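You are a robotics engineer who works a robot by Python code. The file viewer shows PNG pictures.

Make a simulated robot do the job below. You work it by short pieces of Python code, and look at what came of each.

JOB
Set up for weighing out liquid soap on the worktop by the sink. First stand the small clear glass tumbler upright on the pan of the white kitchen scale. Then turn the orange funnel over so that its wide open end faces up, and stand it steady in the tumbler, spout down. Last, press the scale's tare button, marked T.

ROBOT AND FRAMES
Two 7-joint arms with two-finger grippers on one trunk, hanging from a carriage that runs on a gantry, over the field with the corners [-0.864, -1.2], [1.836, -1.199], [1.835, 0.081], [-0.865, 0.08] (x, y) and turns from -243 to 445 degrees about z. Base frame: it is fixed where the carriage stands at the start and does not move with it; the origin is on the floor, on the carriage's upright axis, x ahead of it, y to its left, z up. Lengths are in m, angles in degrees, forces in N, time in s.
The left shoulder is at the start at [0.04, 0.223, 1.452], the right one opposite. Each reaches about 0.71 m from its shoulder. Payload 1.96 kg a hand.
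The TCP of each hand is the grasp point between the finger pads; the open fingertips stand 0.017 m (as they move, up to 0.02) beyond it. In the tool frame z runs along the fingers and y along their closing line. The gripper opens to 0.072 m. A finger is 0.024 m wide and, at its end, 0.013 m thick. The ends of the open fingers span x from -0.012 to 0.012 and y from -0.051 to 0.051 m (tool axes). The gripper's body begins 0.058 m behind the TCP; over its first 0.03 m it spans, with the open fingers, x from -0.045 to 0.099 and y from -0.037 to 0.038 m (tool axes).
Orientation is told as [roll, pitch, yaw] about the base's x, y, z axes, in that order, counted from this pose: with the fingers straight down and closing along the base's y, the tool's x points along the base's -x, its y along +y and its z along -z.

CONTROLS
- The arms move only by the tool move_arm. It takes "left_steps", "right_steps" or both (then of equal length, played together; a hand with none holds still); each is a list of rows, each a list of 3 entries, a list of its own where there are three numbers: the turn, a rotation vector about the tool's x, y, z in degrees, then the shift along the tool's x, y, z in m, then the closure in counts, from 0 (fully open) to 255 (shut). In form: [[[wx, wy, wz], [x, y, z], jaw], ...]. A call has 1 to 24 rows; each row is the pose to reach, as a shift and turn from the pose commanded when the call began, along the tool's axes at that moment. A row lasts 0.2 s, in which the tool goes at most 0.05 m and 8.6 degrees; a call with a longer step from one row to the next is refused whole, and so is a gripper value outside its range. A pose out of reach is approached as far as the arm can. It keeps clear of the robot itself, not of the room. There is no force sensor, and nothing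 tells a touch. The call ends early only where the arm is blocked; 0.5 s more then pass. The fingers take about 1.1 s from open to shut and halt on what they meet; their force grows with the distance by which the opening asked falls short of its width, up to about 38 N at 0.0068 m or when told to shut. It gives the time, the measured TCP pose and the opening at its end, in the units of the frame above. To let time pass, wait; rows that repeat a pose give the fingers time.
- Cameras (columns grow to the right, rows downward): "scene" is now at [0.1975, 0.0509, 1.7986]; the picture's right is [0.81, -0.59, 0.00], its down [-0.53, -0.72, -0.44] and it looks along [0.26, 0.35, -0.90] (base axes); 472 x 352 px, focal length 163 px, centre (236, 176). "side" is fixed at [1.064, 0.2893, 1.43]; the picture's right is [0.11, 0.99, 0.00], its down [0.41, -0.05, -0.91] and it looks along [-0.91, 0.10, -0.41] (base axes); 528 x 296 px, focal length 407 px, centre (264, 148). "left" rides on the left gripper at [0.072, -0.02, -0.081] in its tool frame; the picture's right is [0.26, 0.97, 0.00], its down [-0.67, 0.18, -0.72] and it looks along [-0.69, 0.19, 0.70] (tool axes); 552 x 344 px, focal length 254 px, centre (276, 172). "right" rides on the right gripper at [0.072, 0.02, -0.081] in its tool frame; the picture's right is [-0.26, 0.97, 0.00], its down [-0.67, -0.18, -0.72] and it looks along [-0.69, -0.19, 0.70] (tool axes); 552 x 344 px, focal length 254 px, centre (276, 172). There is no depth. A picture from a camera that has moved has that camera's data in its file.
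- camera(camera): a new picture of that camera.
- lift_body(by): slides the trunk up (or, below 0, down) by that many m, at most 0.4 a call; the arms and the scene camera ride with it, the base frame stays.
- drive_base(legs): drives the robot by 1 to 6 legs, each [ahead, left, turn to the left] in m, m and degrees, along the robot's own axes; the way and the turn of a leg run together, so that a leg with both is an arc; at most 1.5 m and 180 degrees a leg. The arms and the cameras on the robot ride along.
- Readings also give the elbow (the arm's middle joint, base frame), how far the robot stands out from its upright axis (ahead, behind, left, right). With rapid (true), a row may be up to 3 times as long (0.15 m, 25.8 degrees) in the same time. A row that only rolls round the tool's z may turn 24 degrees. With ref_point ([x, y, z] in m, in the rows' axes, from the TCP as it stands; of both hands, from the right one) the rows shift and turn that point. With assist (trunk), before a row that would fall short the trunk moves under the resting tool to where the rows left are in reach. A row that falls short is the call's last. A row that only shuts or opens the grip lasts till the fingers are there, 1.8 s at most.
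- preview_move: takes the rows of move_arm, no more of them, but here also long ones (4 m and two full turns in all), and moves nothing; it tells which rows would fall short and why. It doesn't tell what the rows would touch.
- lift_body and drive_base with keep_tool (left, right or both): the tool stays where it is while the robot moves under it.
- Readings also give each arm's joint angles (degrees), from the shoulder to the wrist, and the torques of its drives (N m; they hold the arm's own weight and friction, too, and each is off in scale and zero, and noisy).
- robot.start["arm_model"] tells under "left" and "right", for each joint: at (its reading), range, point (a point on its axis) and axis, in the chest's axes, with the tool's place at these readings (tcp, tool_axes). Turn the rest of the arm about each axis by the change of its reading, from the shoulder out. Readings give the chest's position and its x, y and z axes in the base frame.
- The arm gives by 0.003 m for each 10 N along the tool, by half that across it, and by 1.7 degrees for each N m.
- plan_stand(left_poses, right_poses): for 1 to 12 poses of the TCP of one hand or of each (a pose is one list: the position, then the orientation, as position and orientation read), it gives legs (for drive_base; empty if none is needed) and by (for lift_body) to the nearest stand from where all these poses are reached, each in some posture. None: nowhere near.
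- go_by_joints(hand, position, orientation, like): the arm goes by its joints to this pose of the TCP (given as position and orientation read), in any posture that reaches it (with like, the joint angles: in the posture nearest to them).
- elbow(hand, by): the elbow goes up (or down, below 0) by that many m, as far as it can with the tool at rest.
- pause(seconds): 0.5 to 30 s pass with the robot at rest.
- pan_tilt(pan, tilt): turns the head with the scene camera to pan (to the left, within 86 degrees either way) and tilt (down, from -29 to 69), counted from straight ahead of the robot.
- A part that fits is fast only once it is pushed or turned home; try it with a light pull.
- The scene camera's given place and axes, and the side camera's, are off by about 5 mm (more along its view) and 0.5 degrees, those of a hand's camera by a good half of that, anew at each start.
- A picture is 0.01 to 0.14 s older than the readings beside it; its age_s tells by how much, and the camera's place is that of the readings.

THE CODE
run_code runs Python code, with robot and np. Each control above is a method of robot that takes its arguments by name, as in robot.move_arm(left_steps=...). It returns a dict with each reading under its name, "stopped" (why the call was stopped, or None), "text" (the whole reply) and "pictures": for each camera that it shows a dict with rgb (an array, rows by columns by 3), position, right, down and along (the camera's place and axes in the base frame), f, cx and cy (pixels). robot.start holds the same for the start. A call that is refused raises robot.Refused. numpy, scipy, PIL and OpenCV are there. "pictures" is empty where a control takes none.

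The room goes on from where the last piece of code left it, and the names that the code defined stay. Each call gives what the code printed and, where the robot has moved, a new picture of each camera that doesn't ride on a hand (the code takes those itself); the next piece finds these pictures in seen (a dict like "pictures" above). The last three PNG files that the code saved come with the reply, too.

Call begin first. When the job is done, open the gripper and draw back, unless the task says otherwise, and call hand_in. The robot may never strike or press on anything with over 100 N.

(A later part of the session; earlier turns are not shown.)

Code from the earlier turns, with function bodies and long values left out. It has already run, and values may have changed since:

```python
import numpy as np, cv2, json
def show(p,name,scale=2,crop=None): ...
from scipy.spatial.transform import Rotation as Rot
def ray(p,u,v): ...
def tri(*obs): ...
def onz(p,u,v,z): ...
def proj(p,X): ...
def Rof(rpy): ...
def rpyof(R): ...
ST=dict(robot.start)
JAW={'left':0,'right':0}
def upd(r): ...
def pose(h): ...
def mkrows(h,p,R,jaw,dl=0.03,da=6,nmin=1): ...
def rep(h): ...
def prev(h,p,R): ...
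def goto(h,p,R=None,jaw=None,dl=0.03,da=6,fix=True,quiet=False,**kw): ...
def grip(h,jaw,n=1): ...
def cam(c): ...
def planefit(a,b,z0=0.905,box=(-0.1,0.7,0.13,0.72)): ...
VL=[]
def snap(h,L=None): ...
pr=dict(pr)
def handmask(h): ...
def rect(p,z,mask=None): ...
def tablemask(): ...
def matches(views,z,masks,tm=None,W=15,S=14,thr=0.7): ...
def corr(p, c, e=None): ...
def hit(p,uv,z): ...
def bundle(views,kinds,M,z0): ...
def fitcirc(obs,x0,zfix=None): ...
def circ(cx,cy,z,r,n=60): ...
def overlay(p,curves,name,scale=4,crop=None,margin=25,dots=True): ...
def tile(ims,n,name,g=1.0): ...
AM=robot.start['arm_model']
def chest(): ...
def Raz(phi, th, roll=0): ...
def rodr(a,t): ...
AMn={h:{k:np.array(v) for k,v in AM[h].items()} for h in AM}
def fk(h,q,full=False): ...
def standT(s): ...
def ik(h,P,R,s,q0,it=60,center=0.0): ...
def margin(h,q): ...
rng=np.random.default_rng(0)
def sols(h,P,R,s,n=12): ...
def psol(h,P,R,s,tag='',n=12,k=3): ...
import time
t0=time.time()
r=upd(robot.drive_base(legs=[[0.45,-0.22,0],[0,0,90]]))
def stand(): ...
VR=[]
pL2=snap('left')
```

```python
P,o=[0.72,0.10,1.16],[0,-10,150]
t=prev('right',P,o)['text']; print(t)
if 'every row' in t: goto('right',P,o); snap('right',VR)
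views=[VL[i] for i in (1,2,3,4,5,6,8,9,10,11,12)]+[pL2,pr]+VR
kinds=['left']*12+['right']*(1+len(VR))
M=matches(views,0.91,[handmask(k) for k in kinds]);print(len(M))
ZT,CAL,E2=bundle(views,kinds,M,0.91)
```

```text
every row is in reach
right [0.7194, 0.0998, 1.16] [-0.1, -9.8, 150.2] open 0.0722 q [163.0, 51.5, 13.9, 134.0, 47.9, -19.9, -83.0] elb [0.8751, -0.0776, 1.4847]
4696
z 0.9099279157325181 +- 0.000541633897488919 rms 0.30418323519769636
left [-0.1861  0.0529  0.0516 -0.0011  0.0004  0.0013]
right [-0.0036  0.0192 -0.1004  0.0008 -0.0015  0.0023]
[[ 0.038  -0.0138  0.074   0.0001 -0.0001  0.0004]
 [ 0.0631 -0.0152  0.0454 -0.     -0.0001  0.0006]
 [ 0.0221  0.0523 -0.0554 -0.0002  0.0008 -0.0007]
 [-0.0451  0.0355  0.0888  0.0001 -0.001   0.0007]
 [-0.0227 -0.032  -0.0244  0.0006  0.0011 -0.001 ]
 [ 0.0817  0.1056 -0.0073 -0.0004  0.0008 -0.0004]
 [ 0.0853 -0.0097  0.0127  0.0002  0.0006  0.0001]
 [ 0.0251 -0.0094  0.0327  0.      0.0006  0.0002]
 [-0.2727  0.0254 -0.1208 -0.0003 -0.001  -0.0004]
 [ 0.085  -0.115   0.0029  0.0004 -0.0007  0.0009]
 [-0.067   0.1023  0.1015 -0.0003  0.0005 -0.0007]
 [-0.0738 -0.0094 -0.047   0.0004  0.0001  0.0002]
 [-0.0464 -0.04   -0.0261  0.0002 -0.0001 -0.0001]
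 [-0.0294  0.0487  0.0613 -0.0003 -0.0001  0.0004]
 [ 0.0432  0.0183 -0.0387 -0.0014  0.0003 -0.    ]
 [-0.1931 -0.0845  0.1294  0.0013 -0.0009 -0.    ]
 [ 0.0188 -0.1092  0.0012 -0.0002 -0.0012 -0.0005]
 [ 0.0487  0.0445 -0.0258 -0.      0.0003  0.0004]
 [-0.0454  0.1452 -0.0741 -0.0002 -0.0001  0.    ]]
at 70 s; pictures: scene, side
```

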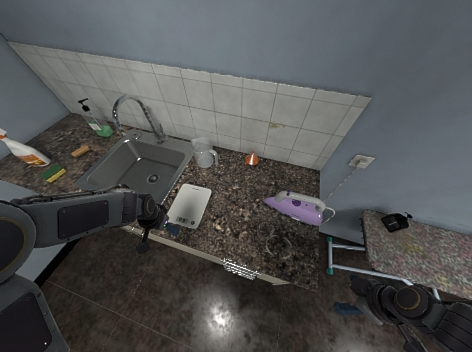

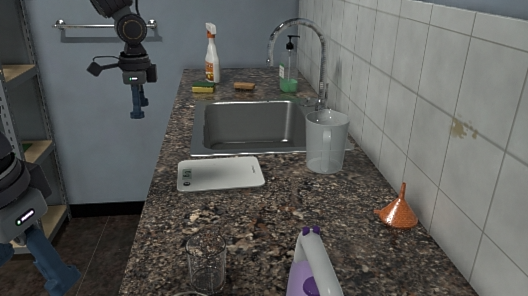

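```python
def C_(p,h): return corr(p,CAL[h])
def look(h,L=None): return C_(snap(h,L),h)
HP=np.array([[0,.051,.02],[0,-.051,.02],[.099,.04,-.058],[.099,-.04,-.058],[.105,0,-.11],[-.045,.037,-.058],[-.045,-.037,-.058],[-.045,0,-.088],[0,0,-.173]])
def pathcheck(h,q0,q1,s=None):
    s=s or stand();c,C=standT(s)
    for a in np.linspace(0,1,7):
        P,R,pts,_=fk(h,np.array(q0)*(1-a)+np.array(q1)*a,True);W=c+(C@(P+HP@R.T).T).T
        print('%.2f'%a,'tcp',(c+C@P).round(3),'low',W[W[:,2].argmin()].round(3),'elb',(c+C@pts[3]).round(2))
s=stand();PHI=65;TH=15
Rg=Raz(PHI,TH)
S=psol('left',[0.486,0.254,0.958],Rg,s,'grasp')
S=psol('left',[0.38,0.20,1.13],Rg,s,'pre',n=20,k=5)
q1=ik('left',[0.38,0.20,1.13],Rg,s,[45,15,75,75,-30,30,70],center=0.3)[0];print(q1)
pathcheck('left',ST['left_joint angles'],q1)
```

```text
grasp m 30 [ 32.   7.  96.  64. -34.  17.  44.] elb [ 0.22 -0.05  1.11] wr [0.42 0.1  1.  ]
grasp m 27 [ 53.   4.  56.  62. -42.  36.  79.] elb [0.23 0.01 1.16] wr [0.42 0.1  1.  ]
grasp m 21 [ 17.   1. 126.  66. -20.   7.  18.] elb [ 0.25 -0.09  1.09] wr [0.42 0.1  1.  ]
pre m 21 [ 96.  25.  29. 123. -62.  56.  72.] elb [0.12 0.05 1.33] wr [0.31 0.05 1.17]
pre m 20 [ 77.  40.  55. 124. -48.  50.  58.] elb [0.07 0.01 1.27] wr [0.31 0.05 1.17]
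pre m 19 [ 33.  43. 107. 125. -25.  44.  39.] elb [ 0.07 -0.07  1.16] wr [0.31 0.05 1.17]
pre m 8 [107.   4.   8. 122. -76.  64.  88.] elb [0.21 0.07 1.38] wr [0.31 0.05 1.18]
[ 60.90252534  44.64052901  74.48386883 124.82814062 -39.47713785  47.19110208  50.70227088]
0.00 tcp [0.141 0.11  1.131] low [0.09  0.107 1.111] elb [ 0.18 -0.03  1.54]
0.17 tcp [0.254 0.109 1.069] low [0.212 0.104 1.034] elb [0.15 0.01 1.49]
0.33 tcp [0.363 0.097 1.053] low [0.336 0.083 1.007] elb [0.13 0.04 1.43]
0.50 tcp [0.44  0.098 1.075] low [0.437 0.074 1.026] elb [0.12 0.04 1.37]
0.67 tcp [0.469 0.124 1.111] low [0.492 0.095 1.07 ] elb [0.1  0.04 1.31]
0.83 tcp [0.446 0.165 1.134] low [0.409 0.104 1.093] elb [0.08 0.01 1.26]
1.00 tcp [0.38 0.2  1.13] low [0.318 0.154 1.102] elb [ 0.06 -0.02  1.23]
at 70 s; pictures: none, as the robot has not moved
```

```python
def gj(h,P,R,like):
    r=upd(robot.go_by_joints(hand=h,position=[float(v) for v in P],orientation=[float(v) for v in rpyof(R)],like=[float(v) for v in like]))
    if r['stopped']: print('STOPPED',r['stopped'])
    rep(h);return r
gj('left',[0.38,0.20,1.13],Rg,q1)
TC=np.array([0.4896,0.261]);dg=np.array([np.cos(np.radians(PHI)),np.sin(np.radians(PHI))])
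Ppre=np.r_[TC-0.085*dg,0.975]
print(Ppre,prev('left',Ppre,Rg)['text'])
```

```text
left [0.3813, 0.1986, 1.1301] [0.3, 74.8, -114.9] open 0.072 q [65.2, 45.3, 73.1, 127.1, -37.1, 49.8, 54.0] elb [0.0583, -0.0113, 1.2264]
[0.45367745 0.18396384 0.975     ] every row is in reach
at 73 s; pictures: scene, side
```

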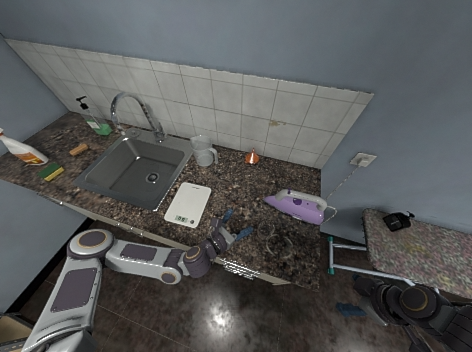

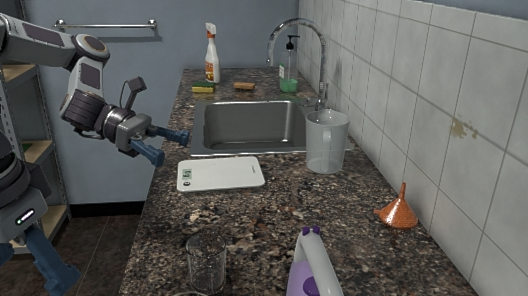

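```python
goto('left',Ppre+[0,0,0.06],Rg); goto('left',Ppre,Rg)
g1=look('left'); r1=look('right')
tum=lambda c,z0:[circ(c[0],c[1],z0+.085,.035,30),circ(c[0],c[1],z0,.030,30)]
overlay(g1,tum(TC,.91),'a.png',2.5,crop=(76,0,476,344));overlay(r1,tum(TC,.91),'b.png',2,crop=(0,0,552,344))
```

```text
left [0.4523, 0.1844, 1.0353] [0.6, 74.8, -114.6] open 0.072 q [51.0, 22.9, 66.6, 104.5, -57.4, 44.5, 42.0] elb [0.1453, -0.002, 1.1517]
left [0.455, 0.1813, 0.9756] [-0.8, 75.3, -115.6] open 0.072 q [44.9, 18.4, 64.0, 89.7, -58.2, 36.9, 47.9] elb [0.1666, -0.0168, 1.128]
a.png crop (76, 0, 476, 344) scale 2.5
b.png crop (0, 0, 552, 344) scale 2
at 77 s; pictures: scene, side, a.png, b.png
```

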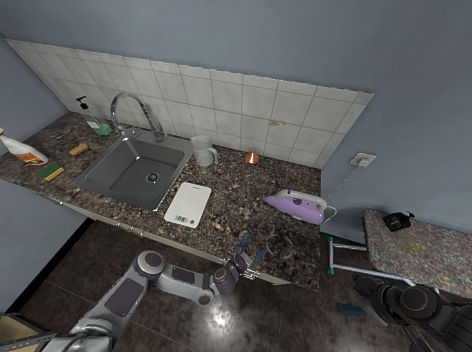

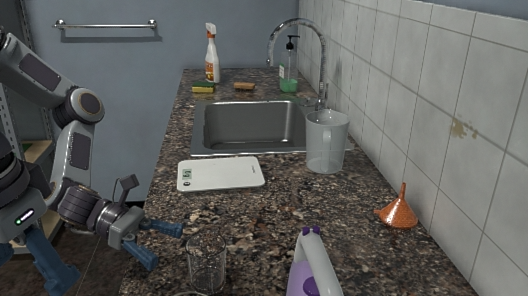

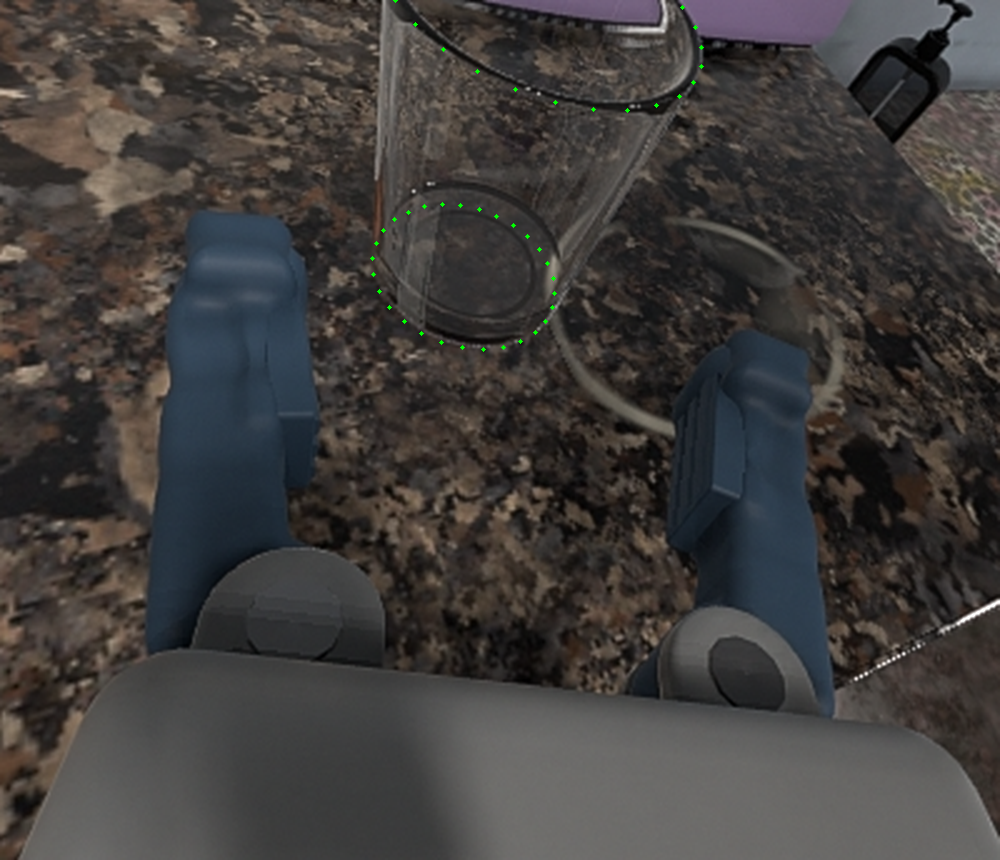

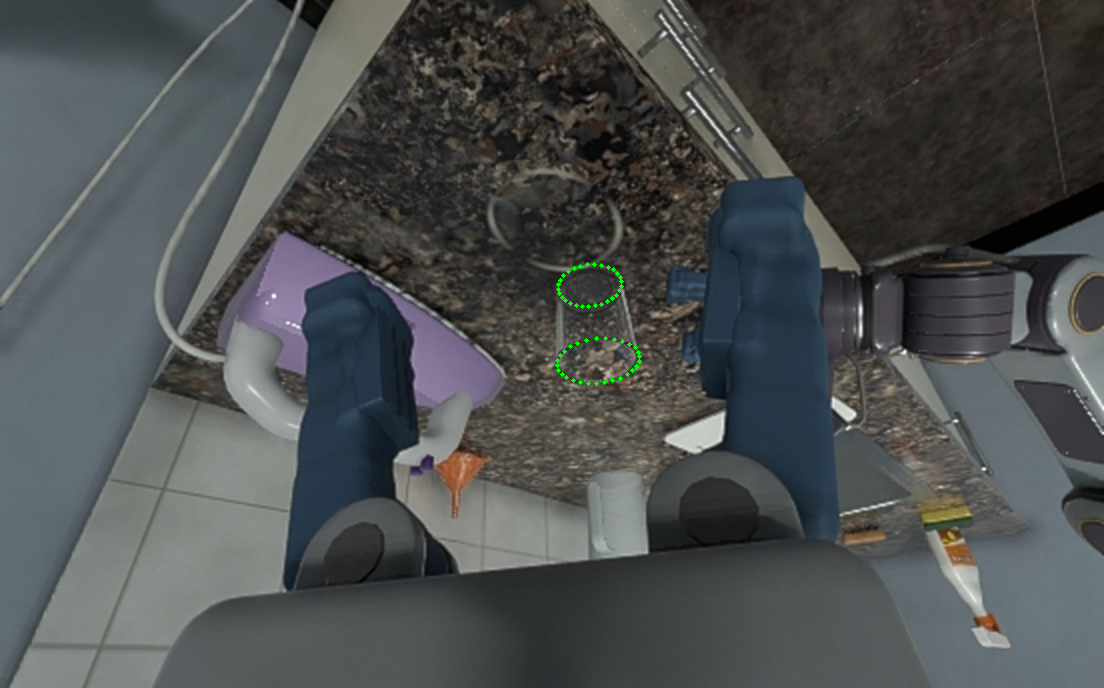

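```python
CMD={h:pose(h) for h in ('left','right')}
def sync(h): CMD[h]=pose(h)
def blend(h,p,R,w=0.35):
    pm,Rm=pose(h);CMD[h]=(p+(pm-p)*w,R@Rot.from_rotvec(w*Rot.from_matrix(R.T@Rm).as_rotvec()).as_matrix())
def rowsfrom(p0,Rr,p,R,jaw,dl,da,ease=True):
    d=Rr.T@(np.array(p,float)-p0); w=Rot.from_matrix(Rr.T@R).as_rotvec(degrees=True)
    n=int(max(1,np.ceil(np.linalg.norm(d)/dl),np.ceil(np.linalg.norm(w)/da)))
    fr=list(np.arange(1,n+1)/n)
    if ease and n>=3: fr=[0.35/n]+fr[:-1]+[1-0.35/n,1]
    return [[(w*a).tolist(),(d*a).tolist(),int(jaw)] for a in fr],fr,d,w
def mv(h,p=None,R=None,jaw=None,dl=0.025,da=5,w=0.35,quiet=False,check=True):
    if jaw is not None: JAW[h]=jaw
    p=CMD[h][0] if p is None else np.array(p,float); R=CMD[h][1] if R is None else np.array(R,float)
    if R.shape==(3,): R=Rof(R)
    while True:
        p0,Rr=CMD[h];rows,fr,d,wv=rowsfrom(p0,Rr,p,R,JAW[h],dl,da);last=len(rows)<=24
        rows=rows[:24];a=fr[len(rows)-1]
        if check:
            t=robot.preview_move(**{h+'_steps':rows})['text']
            if 'every row is in reach' not in t: print('PREVIEW',t);raise RuntimeError('out of reach')
        r=upd(robot.move_arm(**{h+'_steps':rows}))
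        pe,Re=p0+Rr@d*a,Rr@Rot.from_rotvec(wv*a,degrees=True).as_matrix()
        if r['stopped'] or np.linalg.norm(pose(h)[0]-pe)>0.008:
            print('STOPPED/SHORT',r['text']);sync(h);raise RuntimeError('stopped')
        blend(h,pe,Re,w)
        if last: break
    if not quiet:
        print(h,'at',ST[h+'_position'],'err mm',((pose(h)[0]-p)*1000).round(1),'deg',Rot.from_matrix(pose(h)[1]@R.T).as_rotvec(degrees=True).round(1),'open',ST[h+'_opening'],'q',np.round(ST[h+'_joint angles']),'elb',np.round(ST[h+'_elbow'],2))
mv('left',np.r_[TC-0.075*dg,0.957],Rg,dl=0.01)
mv('left',np.r_[TC-0.048*dg,0.956],Rg,dl=0.01)
g1=look('left')
overlay(g1,tum(TC,.91),'a.png',3,crop=(110,0,450,290))
show(cam('side'),'s.png',5,(100,170,280,296))
P,R=pose('left');print('tumbler in tool',R.T@(np.r_[TC,P[2]]-P))
```

```text
left at [0.4554, 0.1931, 0.958] err mm [-2.5  0.1  1. ] deg [-0.1 -0.1  0.2] open 0.072 q [ 44.  17.  65.  83. -55.  35.  53.] elb [ 0.17 -0.02  1.13]
left at [0.4694, 0.2177, 0.955] err mm [ 0.1  0.2 -1. ] deg [-0.1  0.2 -0. ] open 0.072 q [ 45.  13.  67.  77. -48.  33.  58.] elb [ 0.19 -0.01  1.13]
a.png crop (110, 0, 450, 290) scale 3
tumbler in tool [ 0.01252694 -0.00000654  0.04610863]
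at 80 s; pictures: scene, side, a.png, s.png
```

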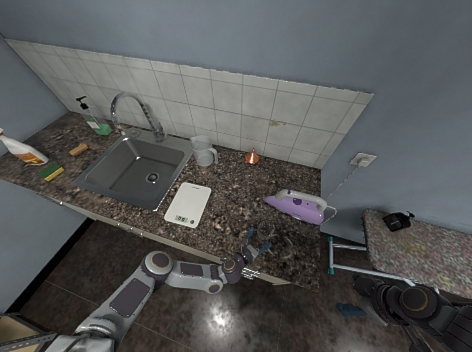

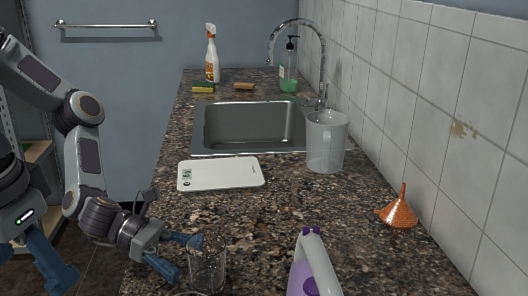

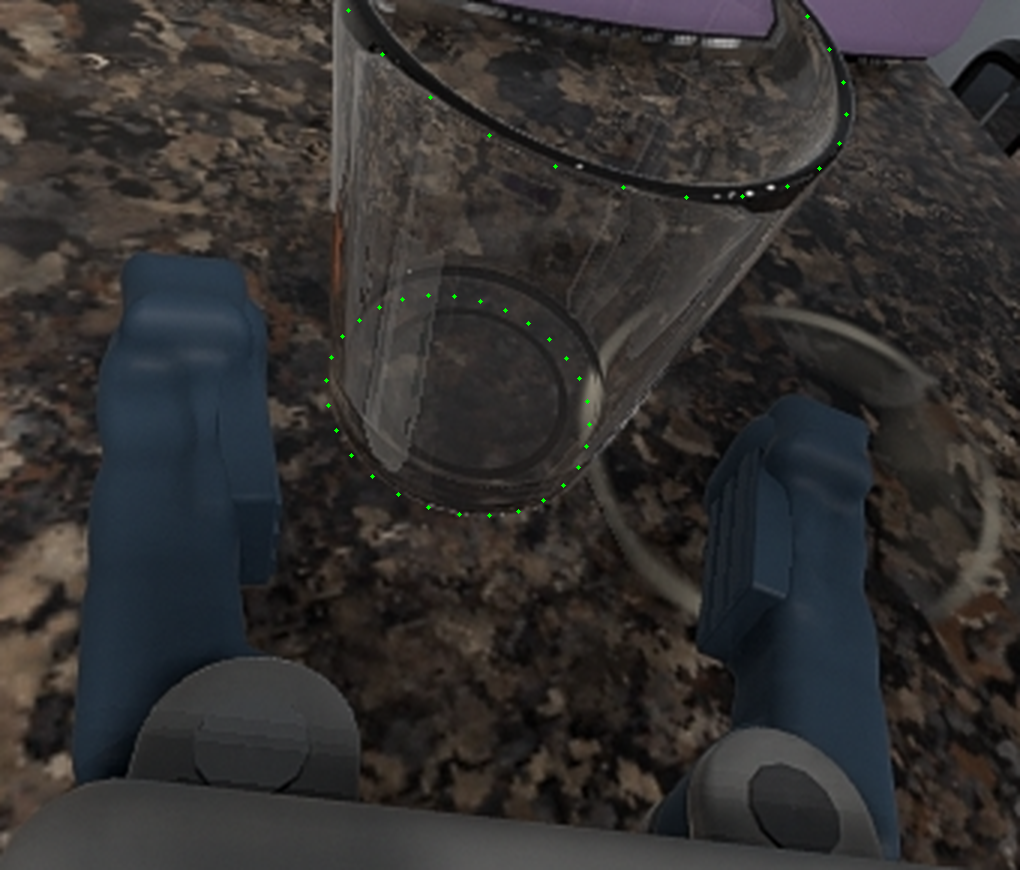

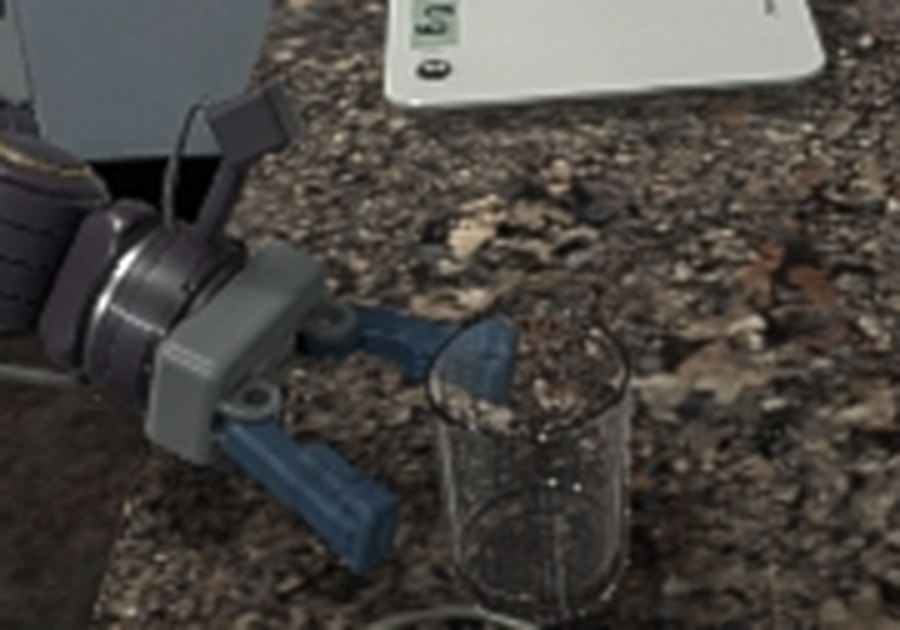

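```python
yg=Rg[:2,1]
mv('left',np.r_[TC-0.005*dg+0.0006*yg,0.955],Rg,dl=0.006)
g1=look('left')
overlay(g1,tum(TC,.91),'a.png',3,crop=(110,0,480,290))
show(cam('side'),'s.png',5,(100,170,280,296))
```

```text
left at [0.4877, 0.2574, 0.9547] err mm [-0.3  1.2 -0.3] deg [-0.   0.1  0.1] open 0.072 q [ 47.   7.  71.  65. -40.  30.  65.] elb [ 0.22 -0.    1.13]
a.png crop (110, 0, 480, 290) scale 3
at 82 s; pictures: scene, side, a.png, s.png
```

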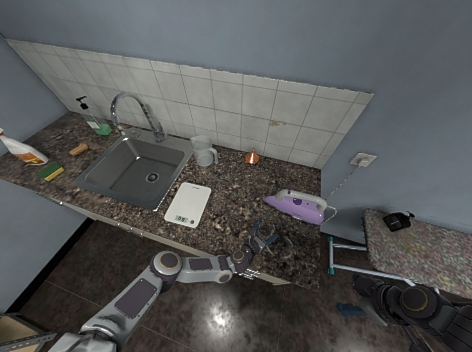

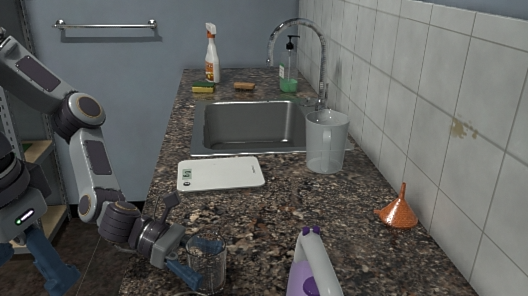

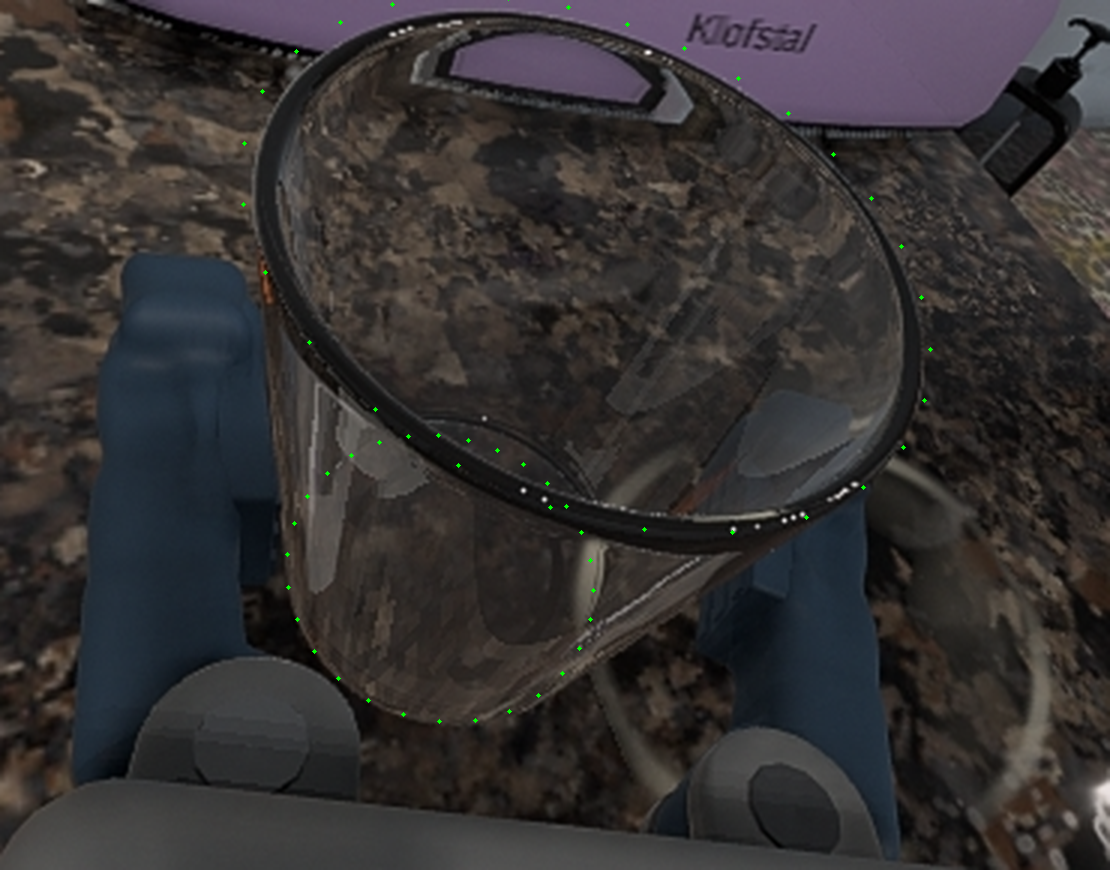

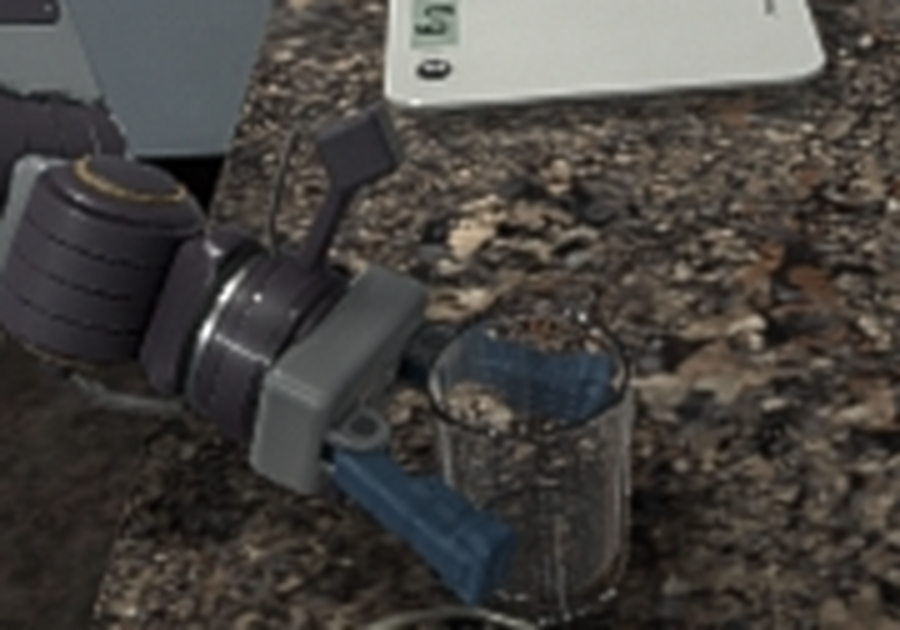

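```python
grip('left',25);grip('left',40);grip('left',55)
g2=look('left');Pg,Rgm=pose('left')
mv('left',CMD['left'][0]+[0,0,0.02],dl=0.006)
g3=look('left')
tile([cv2.resize(g['rgb'][0:290,110:480],None,fx=2,fy=2,interpolation=cv2.INTER_LANCZOS4) for g in (g2,g3)],2,'a.png',0.7)
show(cam('side'),'s.png',5,(100,170,280,296))
```

```text
left [0.4881, 0.2576, 0.9549] [0.0, 75.0, -115.2] open 0.0714 q [46.6, 7.0, 71.3, 64.6, -39.6, 29.8, 65.0] elb [0.2167, -0.0049, 1.1331]
left [0.4881, 0.2576, 0.9549] [0.0, 75.0, -115.2] open 0.0714 q [46.6, 7.0, 71.3, 64.6, -39.6, 29.8, 65.0] elb [0.2167, -0.0049, 1.1331]
left [0.4881, 0.2576, 0.9549] [0.0, 75.0, -115.2] open 0.0714 q [46.6, 7.0, 71.3, 64.6, -39.6, 29.8, 65.0] elb [0.2167, -0.0049, 1.1331]
left at [0.4885, 0.2578, 0.9738] err mm [ 0.6  1.2 -1.1] deg [ 0.  -0.  -0.1] open 0.0714 q [ 48.  10.  74.  72. -39.  32.  62.] elb [0.21 0.   1.14]
at 85 s; pictures: scene, side, a.png, s.png
```

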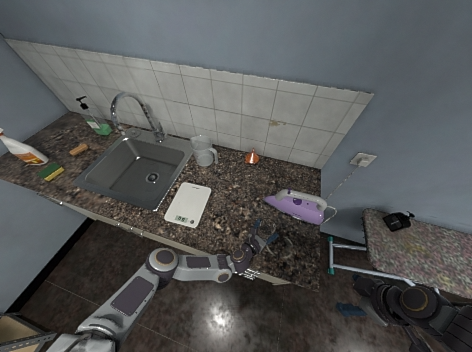

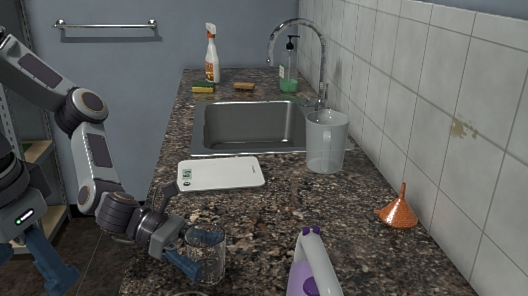

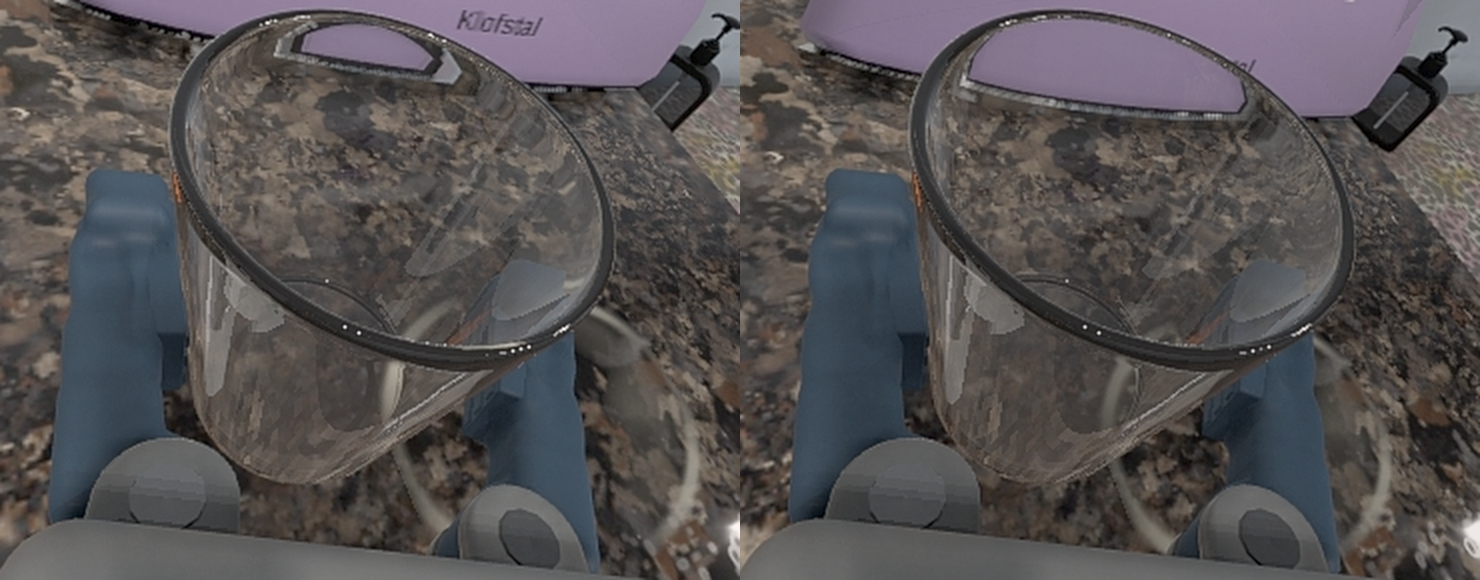

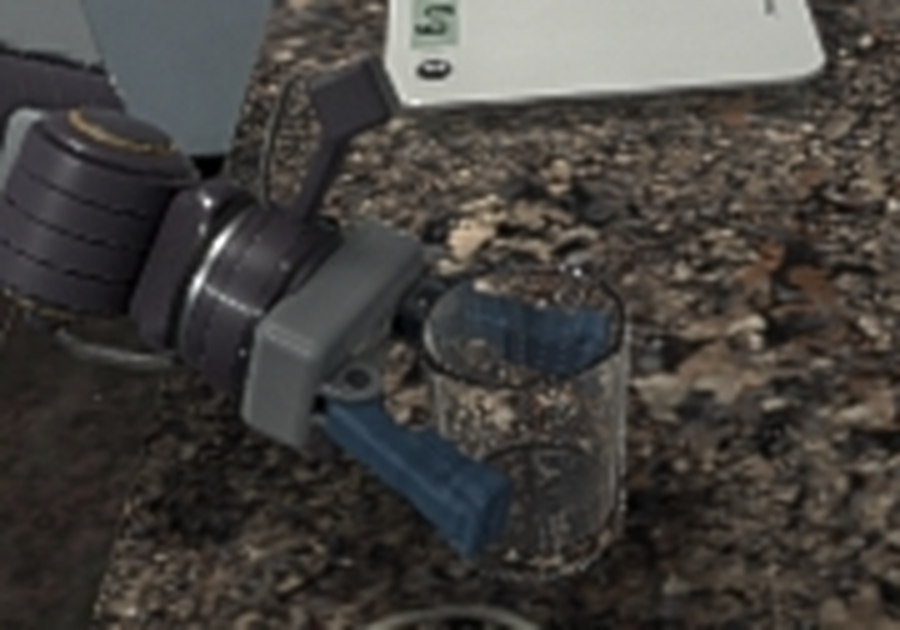

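```python
V=[C_(p,'left') for p in VL]
print('disp1',tri((V[3],440+225/8,10+545/8),(V[4],694/2,250/2)))
print('disp2',tri((V[3],440+422/8,10+440/8),(V[4],735/2,249/2)))
print('disp3',tri((V[3],440+292/8,10+835/8),(V[4],683/2,323/2)))
print('dot',tri((V[3],642/1.5,219/1.5),(V[4],296,171.5)))
print('T',tri((V[3],440+297/8,10+343/8),(V[4],722/2,213/2),(C_(VR[4],'right'),758/1.5,320/1.5)))
mv('left',CMD['left'][0]+[0,0,0.055],dl=0.015)
Rp=Raz(85,TH);dp=np.array([np.cos(np.radians(85)),np.sin(np.radians(85))])
SC=np.array([0.099,0.300])
mv('left',np.r_[SC-0.005*dp,1.03],Rp,dl=0.02)
g4=look('left');show(g4,'a.png',2)
```

```text
disp1 (array([0.1458, 0.2225, 0.9443]), [0.0018, 0.0018])
disp2 (array([0.1389, 0.1952, 0.9338]), [0.0016, 0.0016])
disp3 (array([0.0853, 0.2171, 0.9398]), [0.0012, 0.0012])
dot (array([0.0808, 0.2774, 0.9536]), [0.001, 0.001])
T (array([0.1583, 0.2055, 0.9278]), [0.0019, 0.0023, 0.0005])
left at [0.4873, 0.2543, 1.0297] err mm [-0.8 -2.7  0.2] deg [ 0.  -0.  -0.2] open 0.0714 q [ 54.  15.  76.  86. -36.  41.  59.] elb [0.18 0.02 1.16]
left at [0.0987, 0.2957, 1.0296] err mm [ 0.1  0.7 -0.4] deg [-0.2  0.2 -0.1] open 0.0711 q [ 56.  61.  78.  85. -30.  15.  81.] elb [ 0.01 -0.07  1.23]
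at 92 s; pictures: scene, side, a.png
```

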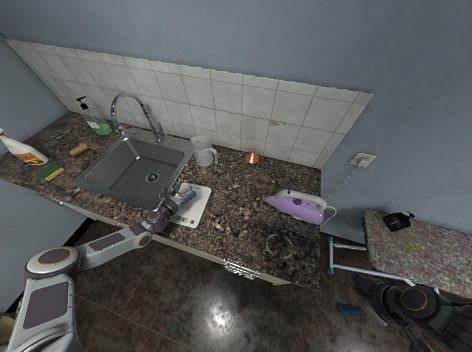

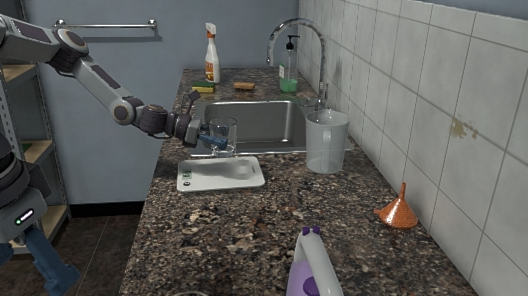

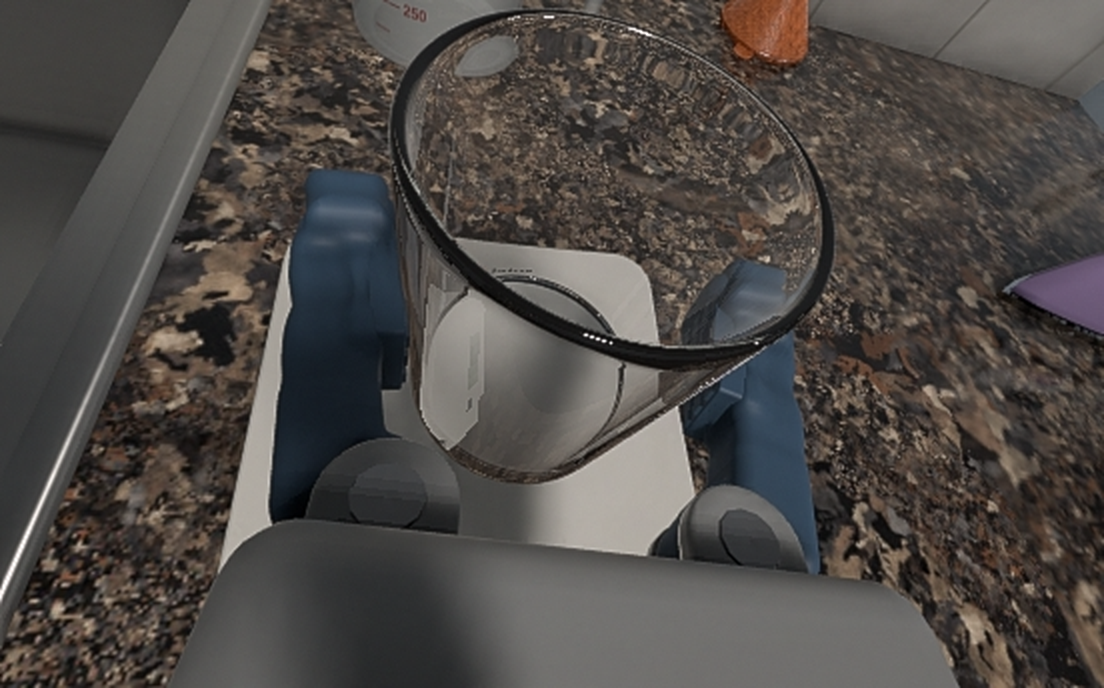

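```python
sync('right')
mv('right',[0.50,0.16,1.14],[0,0,165])
mv('right',[0.31,0.17,1.06],[0,-10,175])
r2=look('right');show(r2,'a.png',2)
mv('right',[0.30,0.27,1.03],[0,-10,205])
r3=look('right');show(r3,'b.png',2)
```

```text
right at [0.5006, 0.1595, 1.1384] err mm [ 0.6 -0.5 -1.6] deg [ 0.2 -0.1 -0.1] open 0.0722 q [133.   2.  45. 103.  40. -34. -64.] elb [0.66 0.04 1.48]
PREVIEW right hand would fall short: row 11 (row 11: joint 2 at its end (1 is at the shoulder); short by 0.008 m and 0.0 degrees; no clear posture reaches the last pose from here; it does with the tool turned by [15.0, -1.0, -3.0] degrees about the base axes; with assist the robot looks for a place from which the rows are in reach)
Traceback (most recent call last):
  File "code26", line 4, in <module>
    mv('right',[0.31,0.17,1.06],[0,-10,175])
    ~~^^^^^^^^^^^^^^^^^^^^^^^^^^^^^^^^^^^^^^
  File "code22", line 21, in mv
    if 'every row is in reach' not in t: print('PREVIEW',t);raise RuntimeError('out of reach')
                                                            ^^^^^^^^^^^^^^^^^^^^^^^^^^^^^^^^^^
RuntimeError: out of reach
at 95 s; pictures: scene, side
```

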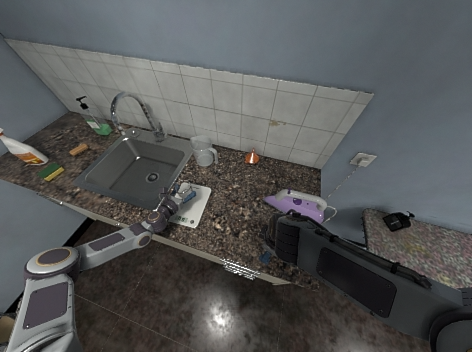

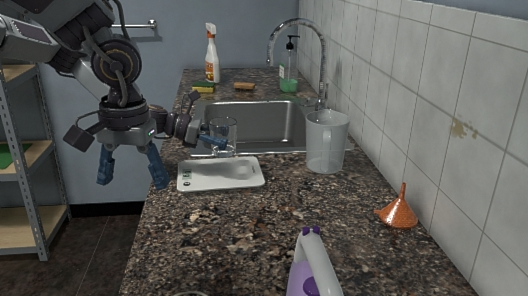

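```python
mv('right',[0.32,0.18,1.06],[0,-25,165])
r2=look('right');show(r2,'a.png',2)
mv('right',[0.31,0.20,0.99],[0,-30,180])
r3=look('right');show(r3,'b.png',2)
```

```text
right at [0.3201, 0.1769, 1.0573] err mm [ 0.1 -3.1 -2.7] deg [-0.1 -0.2  0.1] open 0.0722 q [109. -14.  49.  79.  24. -15. -58.] elb [0.59 0.07 1.38]
right at [0.3106, 0.201, 0.9904] err mm [0.6 1.  0.4] deg [-0.3  0.1 -0. ] open 0.0722 q [ 93. -17.  38.  58.  10. -24. -76.] elb [0.57 0.08 1.31]
at 99 s; pictures: scene, side, a.png, b.png
```

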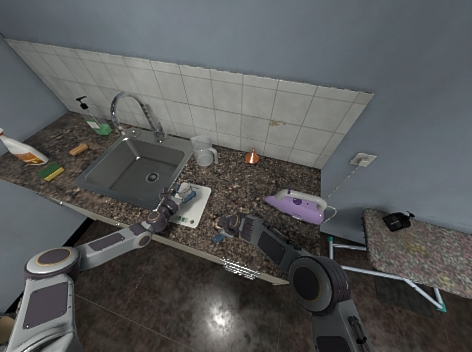

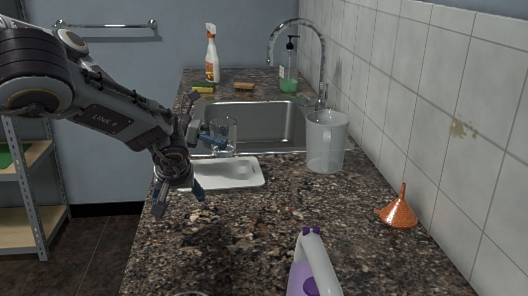

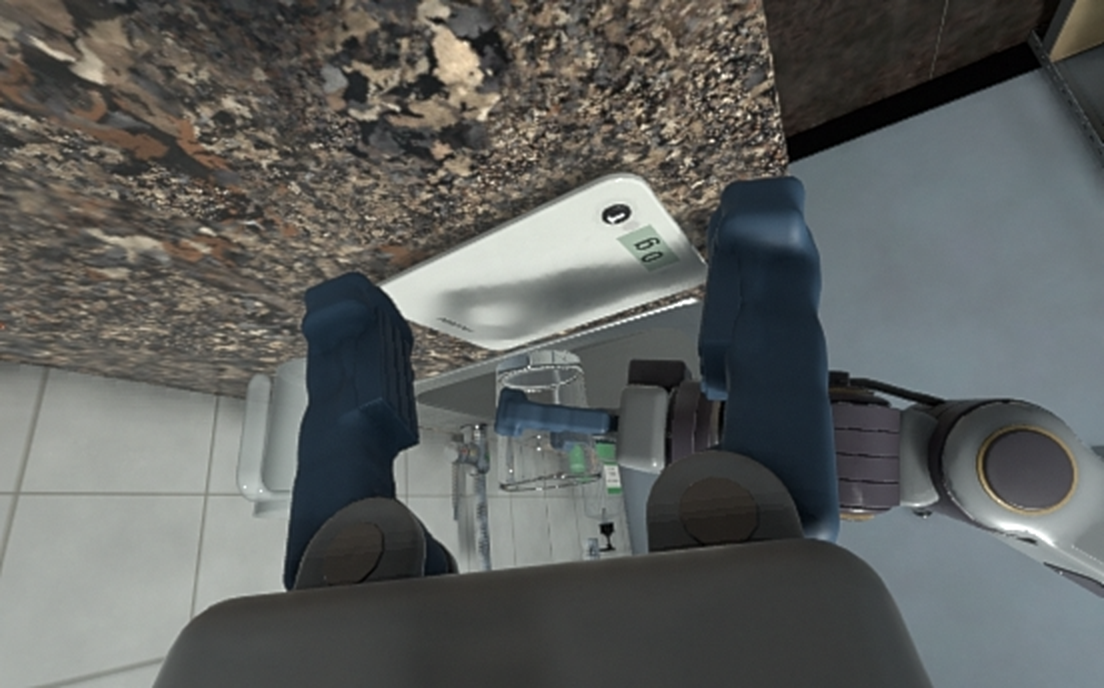

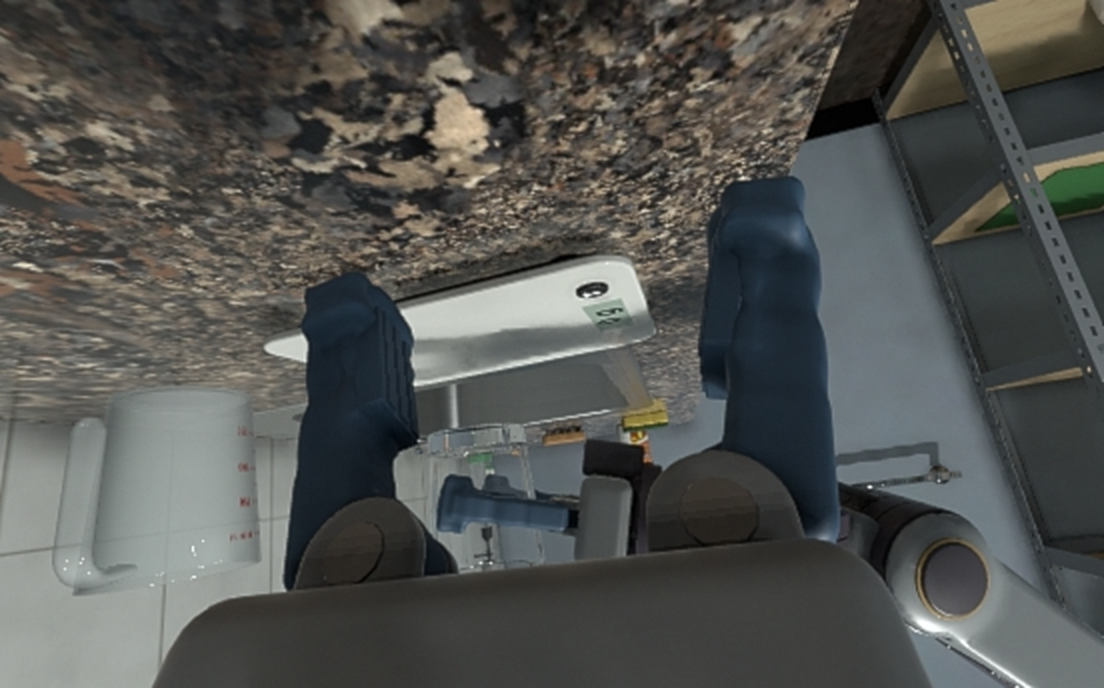

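```python
R4=C_(VR[4],'right')
print('T',tri((V[3],440+297/8,10+343/8),(V[4],722/2,213/2),(R4,758/1.5,320/1.5),(r2,616/2,214/2),(r3,592/2,290/2)))
print('disp1',tri((V[3],440+225/8,10+545/8),(V[4],694/2,250/2),(r2,616/2,238/2),(r3,583/2,304/2)))
print('disp2',tri((V[3],440+422/8,10+440/8),(V[4],735/2,249/2),(r2,649/2,224/2),(r3,622/2,298/2)))
print('disp3',tri((V[3],440+292/8,10+835/8),(V[4],683/2,323/2),(r2,650/2,272/2),(r3,599/2,331/2)))
print('logo',tri((V[4],436/2,298/2),(R4,703/1.5,464/1.5),(r2,456/2,325/2),(g4,512/2,271/2)))
show(r3,'a.png',8,(260,115,340,180));show(r2,'b.png',8,(280,80,360,150))
P,R=pose('left')
overlay(r3,tum(P[:2]+0.005*dp,P[2]-0.045),'c.png',6)
```

```text
T (array([0.1587, 0.2056, 0.9288]), [0.0017, 0.0025, 0.0006, 0.0006, 0.0006])
disp1 (array([0.132 , 0.2157, 0.9269]), [0.0016, 0.0026, 0.0014, 0.0018])
disp2 (array([0.1347, 0.1925, 0.9285]), [0.0014, 0.0019, 0.0008, 0.0013])
disp3 (array([0.0739, 0.213 , 0.9287]), [0.0013, 0.0014, 0.001, 0.0007])
logo (array([0.1036, 0.3731, 0.9356]), [0.0041, 0.0028, 0.003, 0.0028])
c.png crop (188, 186, 297, 317) scale 6
at 99 s; pictures: a.png, b.png, c.png
```

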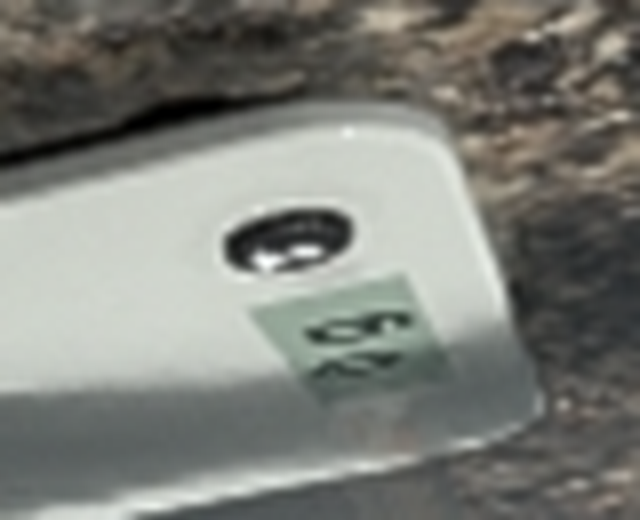

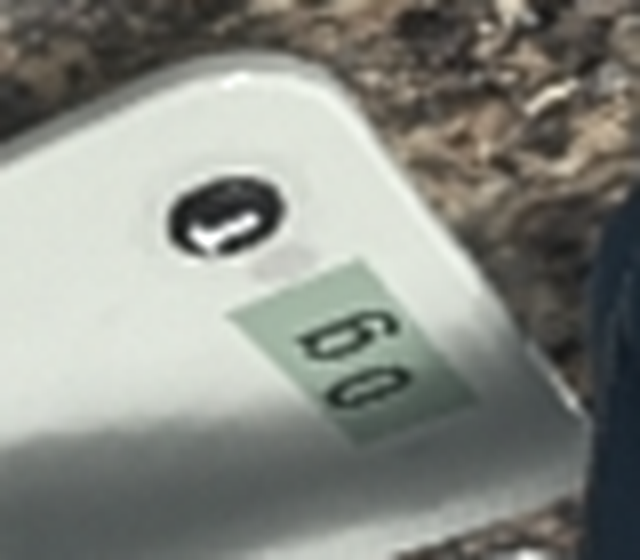

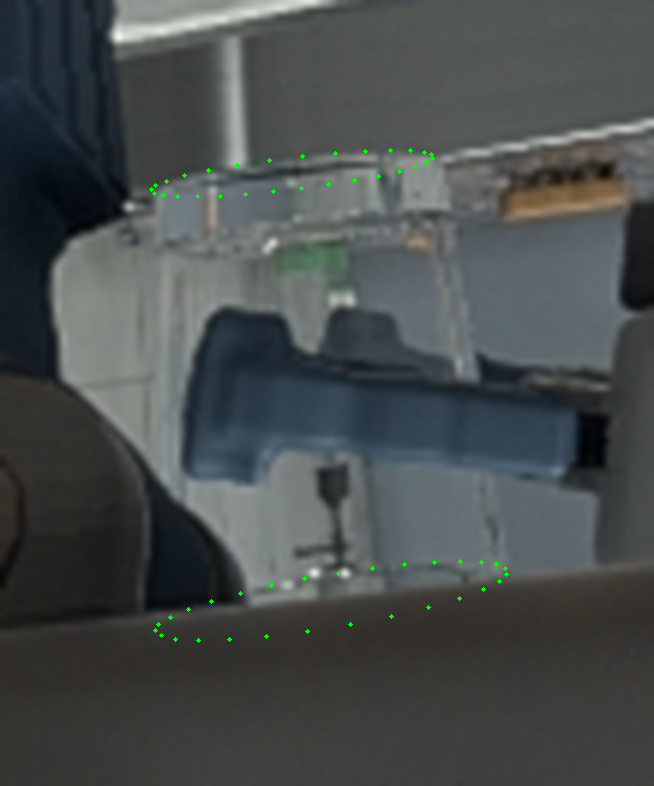

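```python
xy=SC-0.005*dp
mv('left',np.r_[xy,0.99],Rp,dl=0.012)
ims=[]
for z in (0.979,0.976,0.974):
    mv('left',np.r_[xy,z],Rp,dl=0.004,w=0.15)
    r=look('right');ims.append(cv2.resize(r['rgb'][125:215,205:345],None,fx=5,fy=5,interpolation=cv2.INTER_LANCZOS4)[::-1,::-1])
    print(ST['left_joint torques'])
tile(ims,1,'a.png')
```

```text
left at [0.0997, 0.2957, 0.9891] err mm [ 1.1  0.7 -0.9] deg [-0.1 -0.3  0.3] open 0.0711 q [ 52.  55.  77.  75. -35.  13.  83.] elb [ 0.03 -0.06  1.21]
left at [0.0993, 0.2956, 0.9791] err mm [0.7 0.6 0.1] deg [ 0.2 -0.2 -0.3] open 0.0711 q [ 50.  53.  77.  71. -37.  11.  84.] elb [ 0.04 -0.06  1.2 ]
[12.26, 3.47, 5.77, 1.33, -2.78, -0.19, 0.04]
left at [0.0988, 0.2969, 0.9765] err mm [0.2 1.9 0.5] deg [ 0.2 -0.2 -0.3] open 0.0711 q [ 50.  52.  77.  71. -37.  11.  84.] elb [ 0.04 -0.06  1.2 ]
[11.98, 3.45, 5.89, 0.98, -2.81, -0.24, 0.04]
left at [0.0978, 0.2952, 0.9742] err mm [-0.8  0.2  0.2] deg [ 0.2 -0.2 -0.3] open 0.0711 q [ 50.  52.  77.  70. -37.  11.  84.] elb [ 0.04 -0.06  1.2 ]
[12.33, 3.52, 6.06, 0.99, -2.83, -0.27, 0.06]
at 104 s; pictures: scene, side, a.png
```

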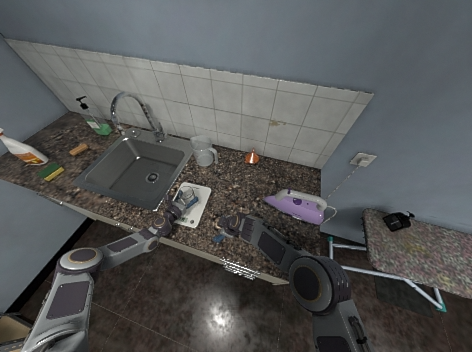

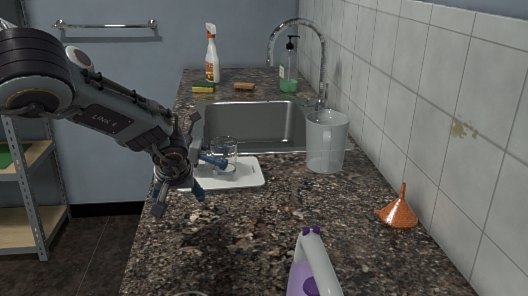

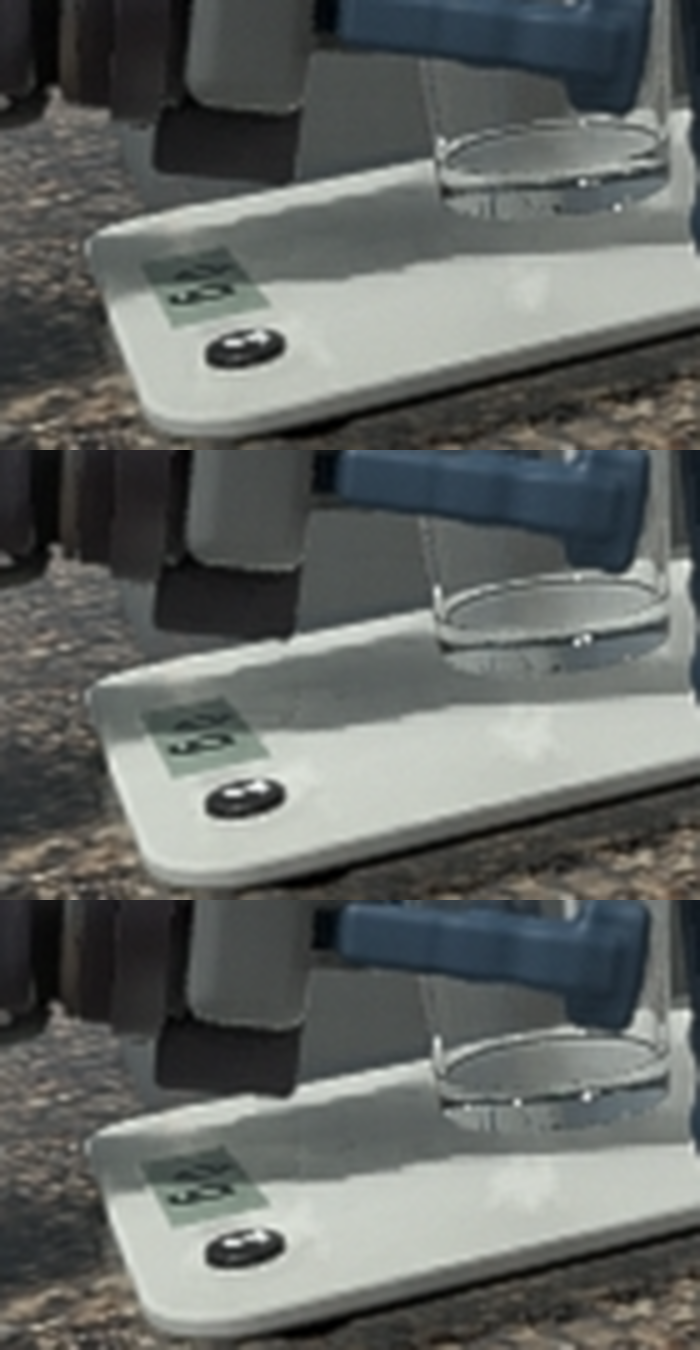

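```python
ims=[];t5=ST['left_joint torques'][4]
d0=r['rgb'][148:167,290:318].astype(float)
for z in (0.9725,0.971,0.9695):
    mv('left',np.r_[xy,z],Rp,dl=0.004,w=0.1)
    upd(robot.pause(seconds=0.5))
    r=look('right');ims.append(cv2.resize(r['rgb'][125:215,205:345],None,fx=5,fy=5,interpolation=cv2.INTER_LANCZOS4)[::-1,::-1])
    dd=np.abs(r['rgb'][148:167,290:318]-d0).mean()
    print(ST['left_joint torques'],dd)
    if abs(ST['left_joint torques'][4]-t5)>0.2 or dd>6: break
tile(ims,1,'a.png')
```

```text
left at [0.0987, 0.2964, 0.9725] err mm [0.1 1.4 0. ] deg [ 0.3 -0.2 -0.1] open 0.0711 q [ 49.  52.  77.  70. -38.  11.  84.] elb [ 0.04 -0.06  1.19]
[10.7, 4.24, 4.66, 0.88, -1.75, 0.01, 0.08] 14.453007518796992
at 105 s; pictures: scene, side, a.png
```

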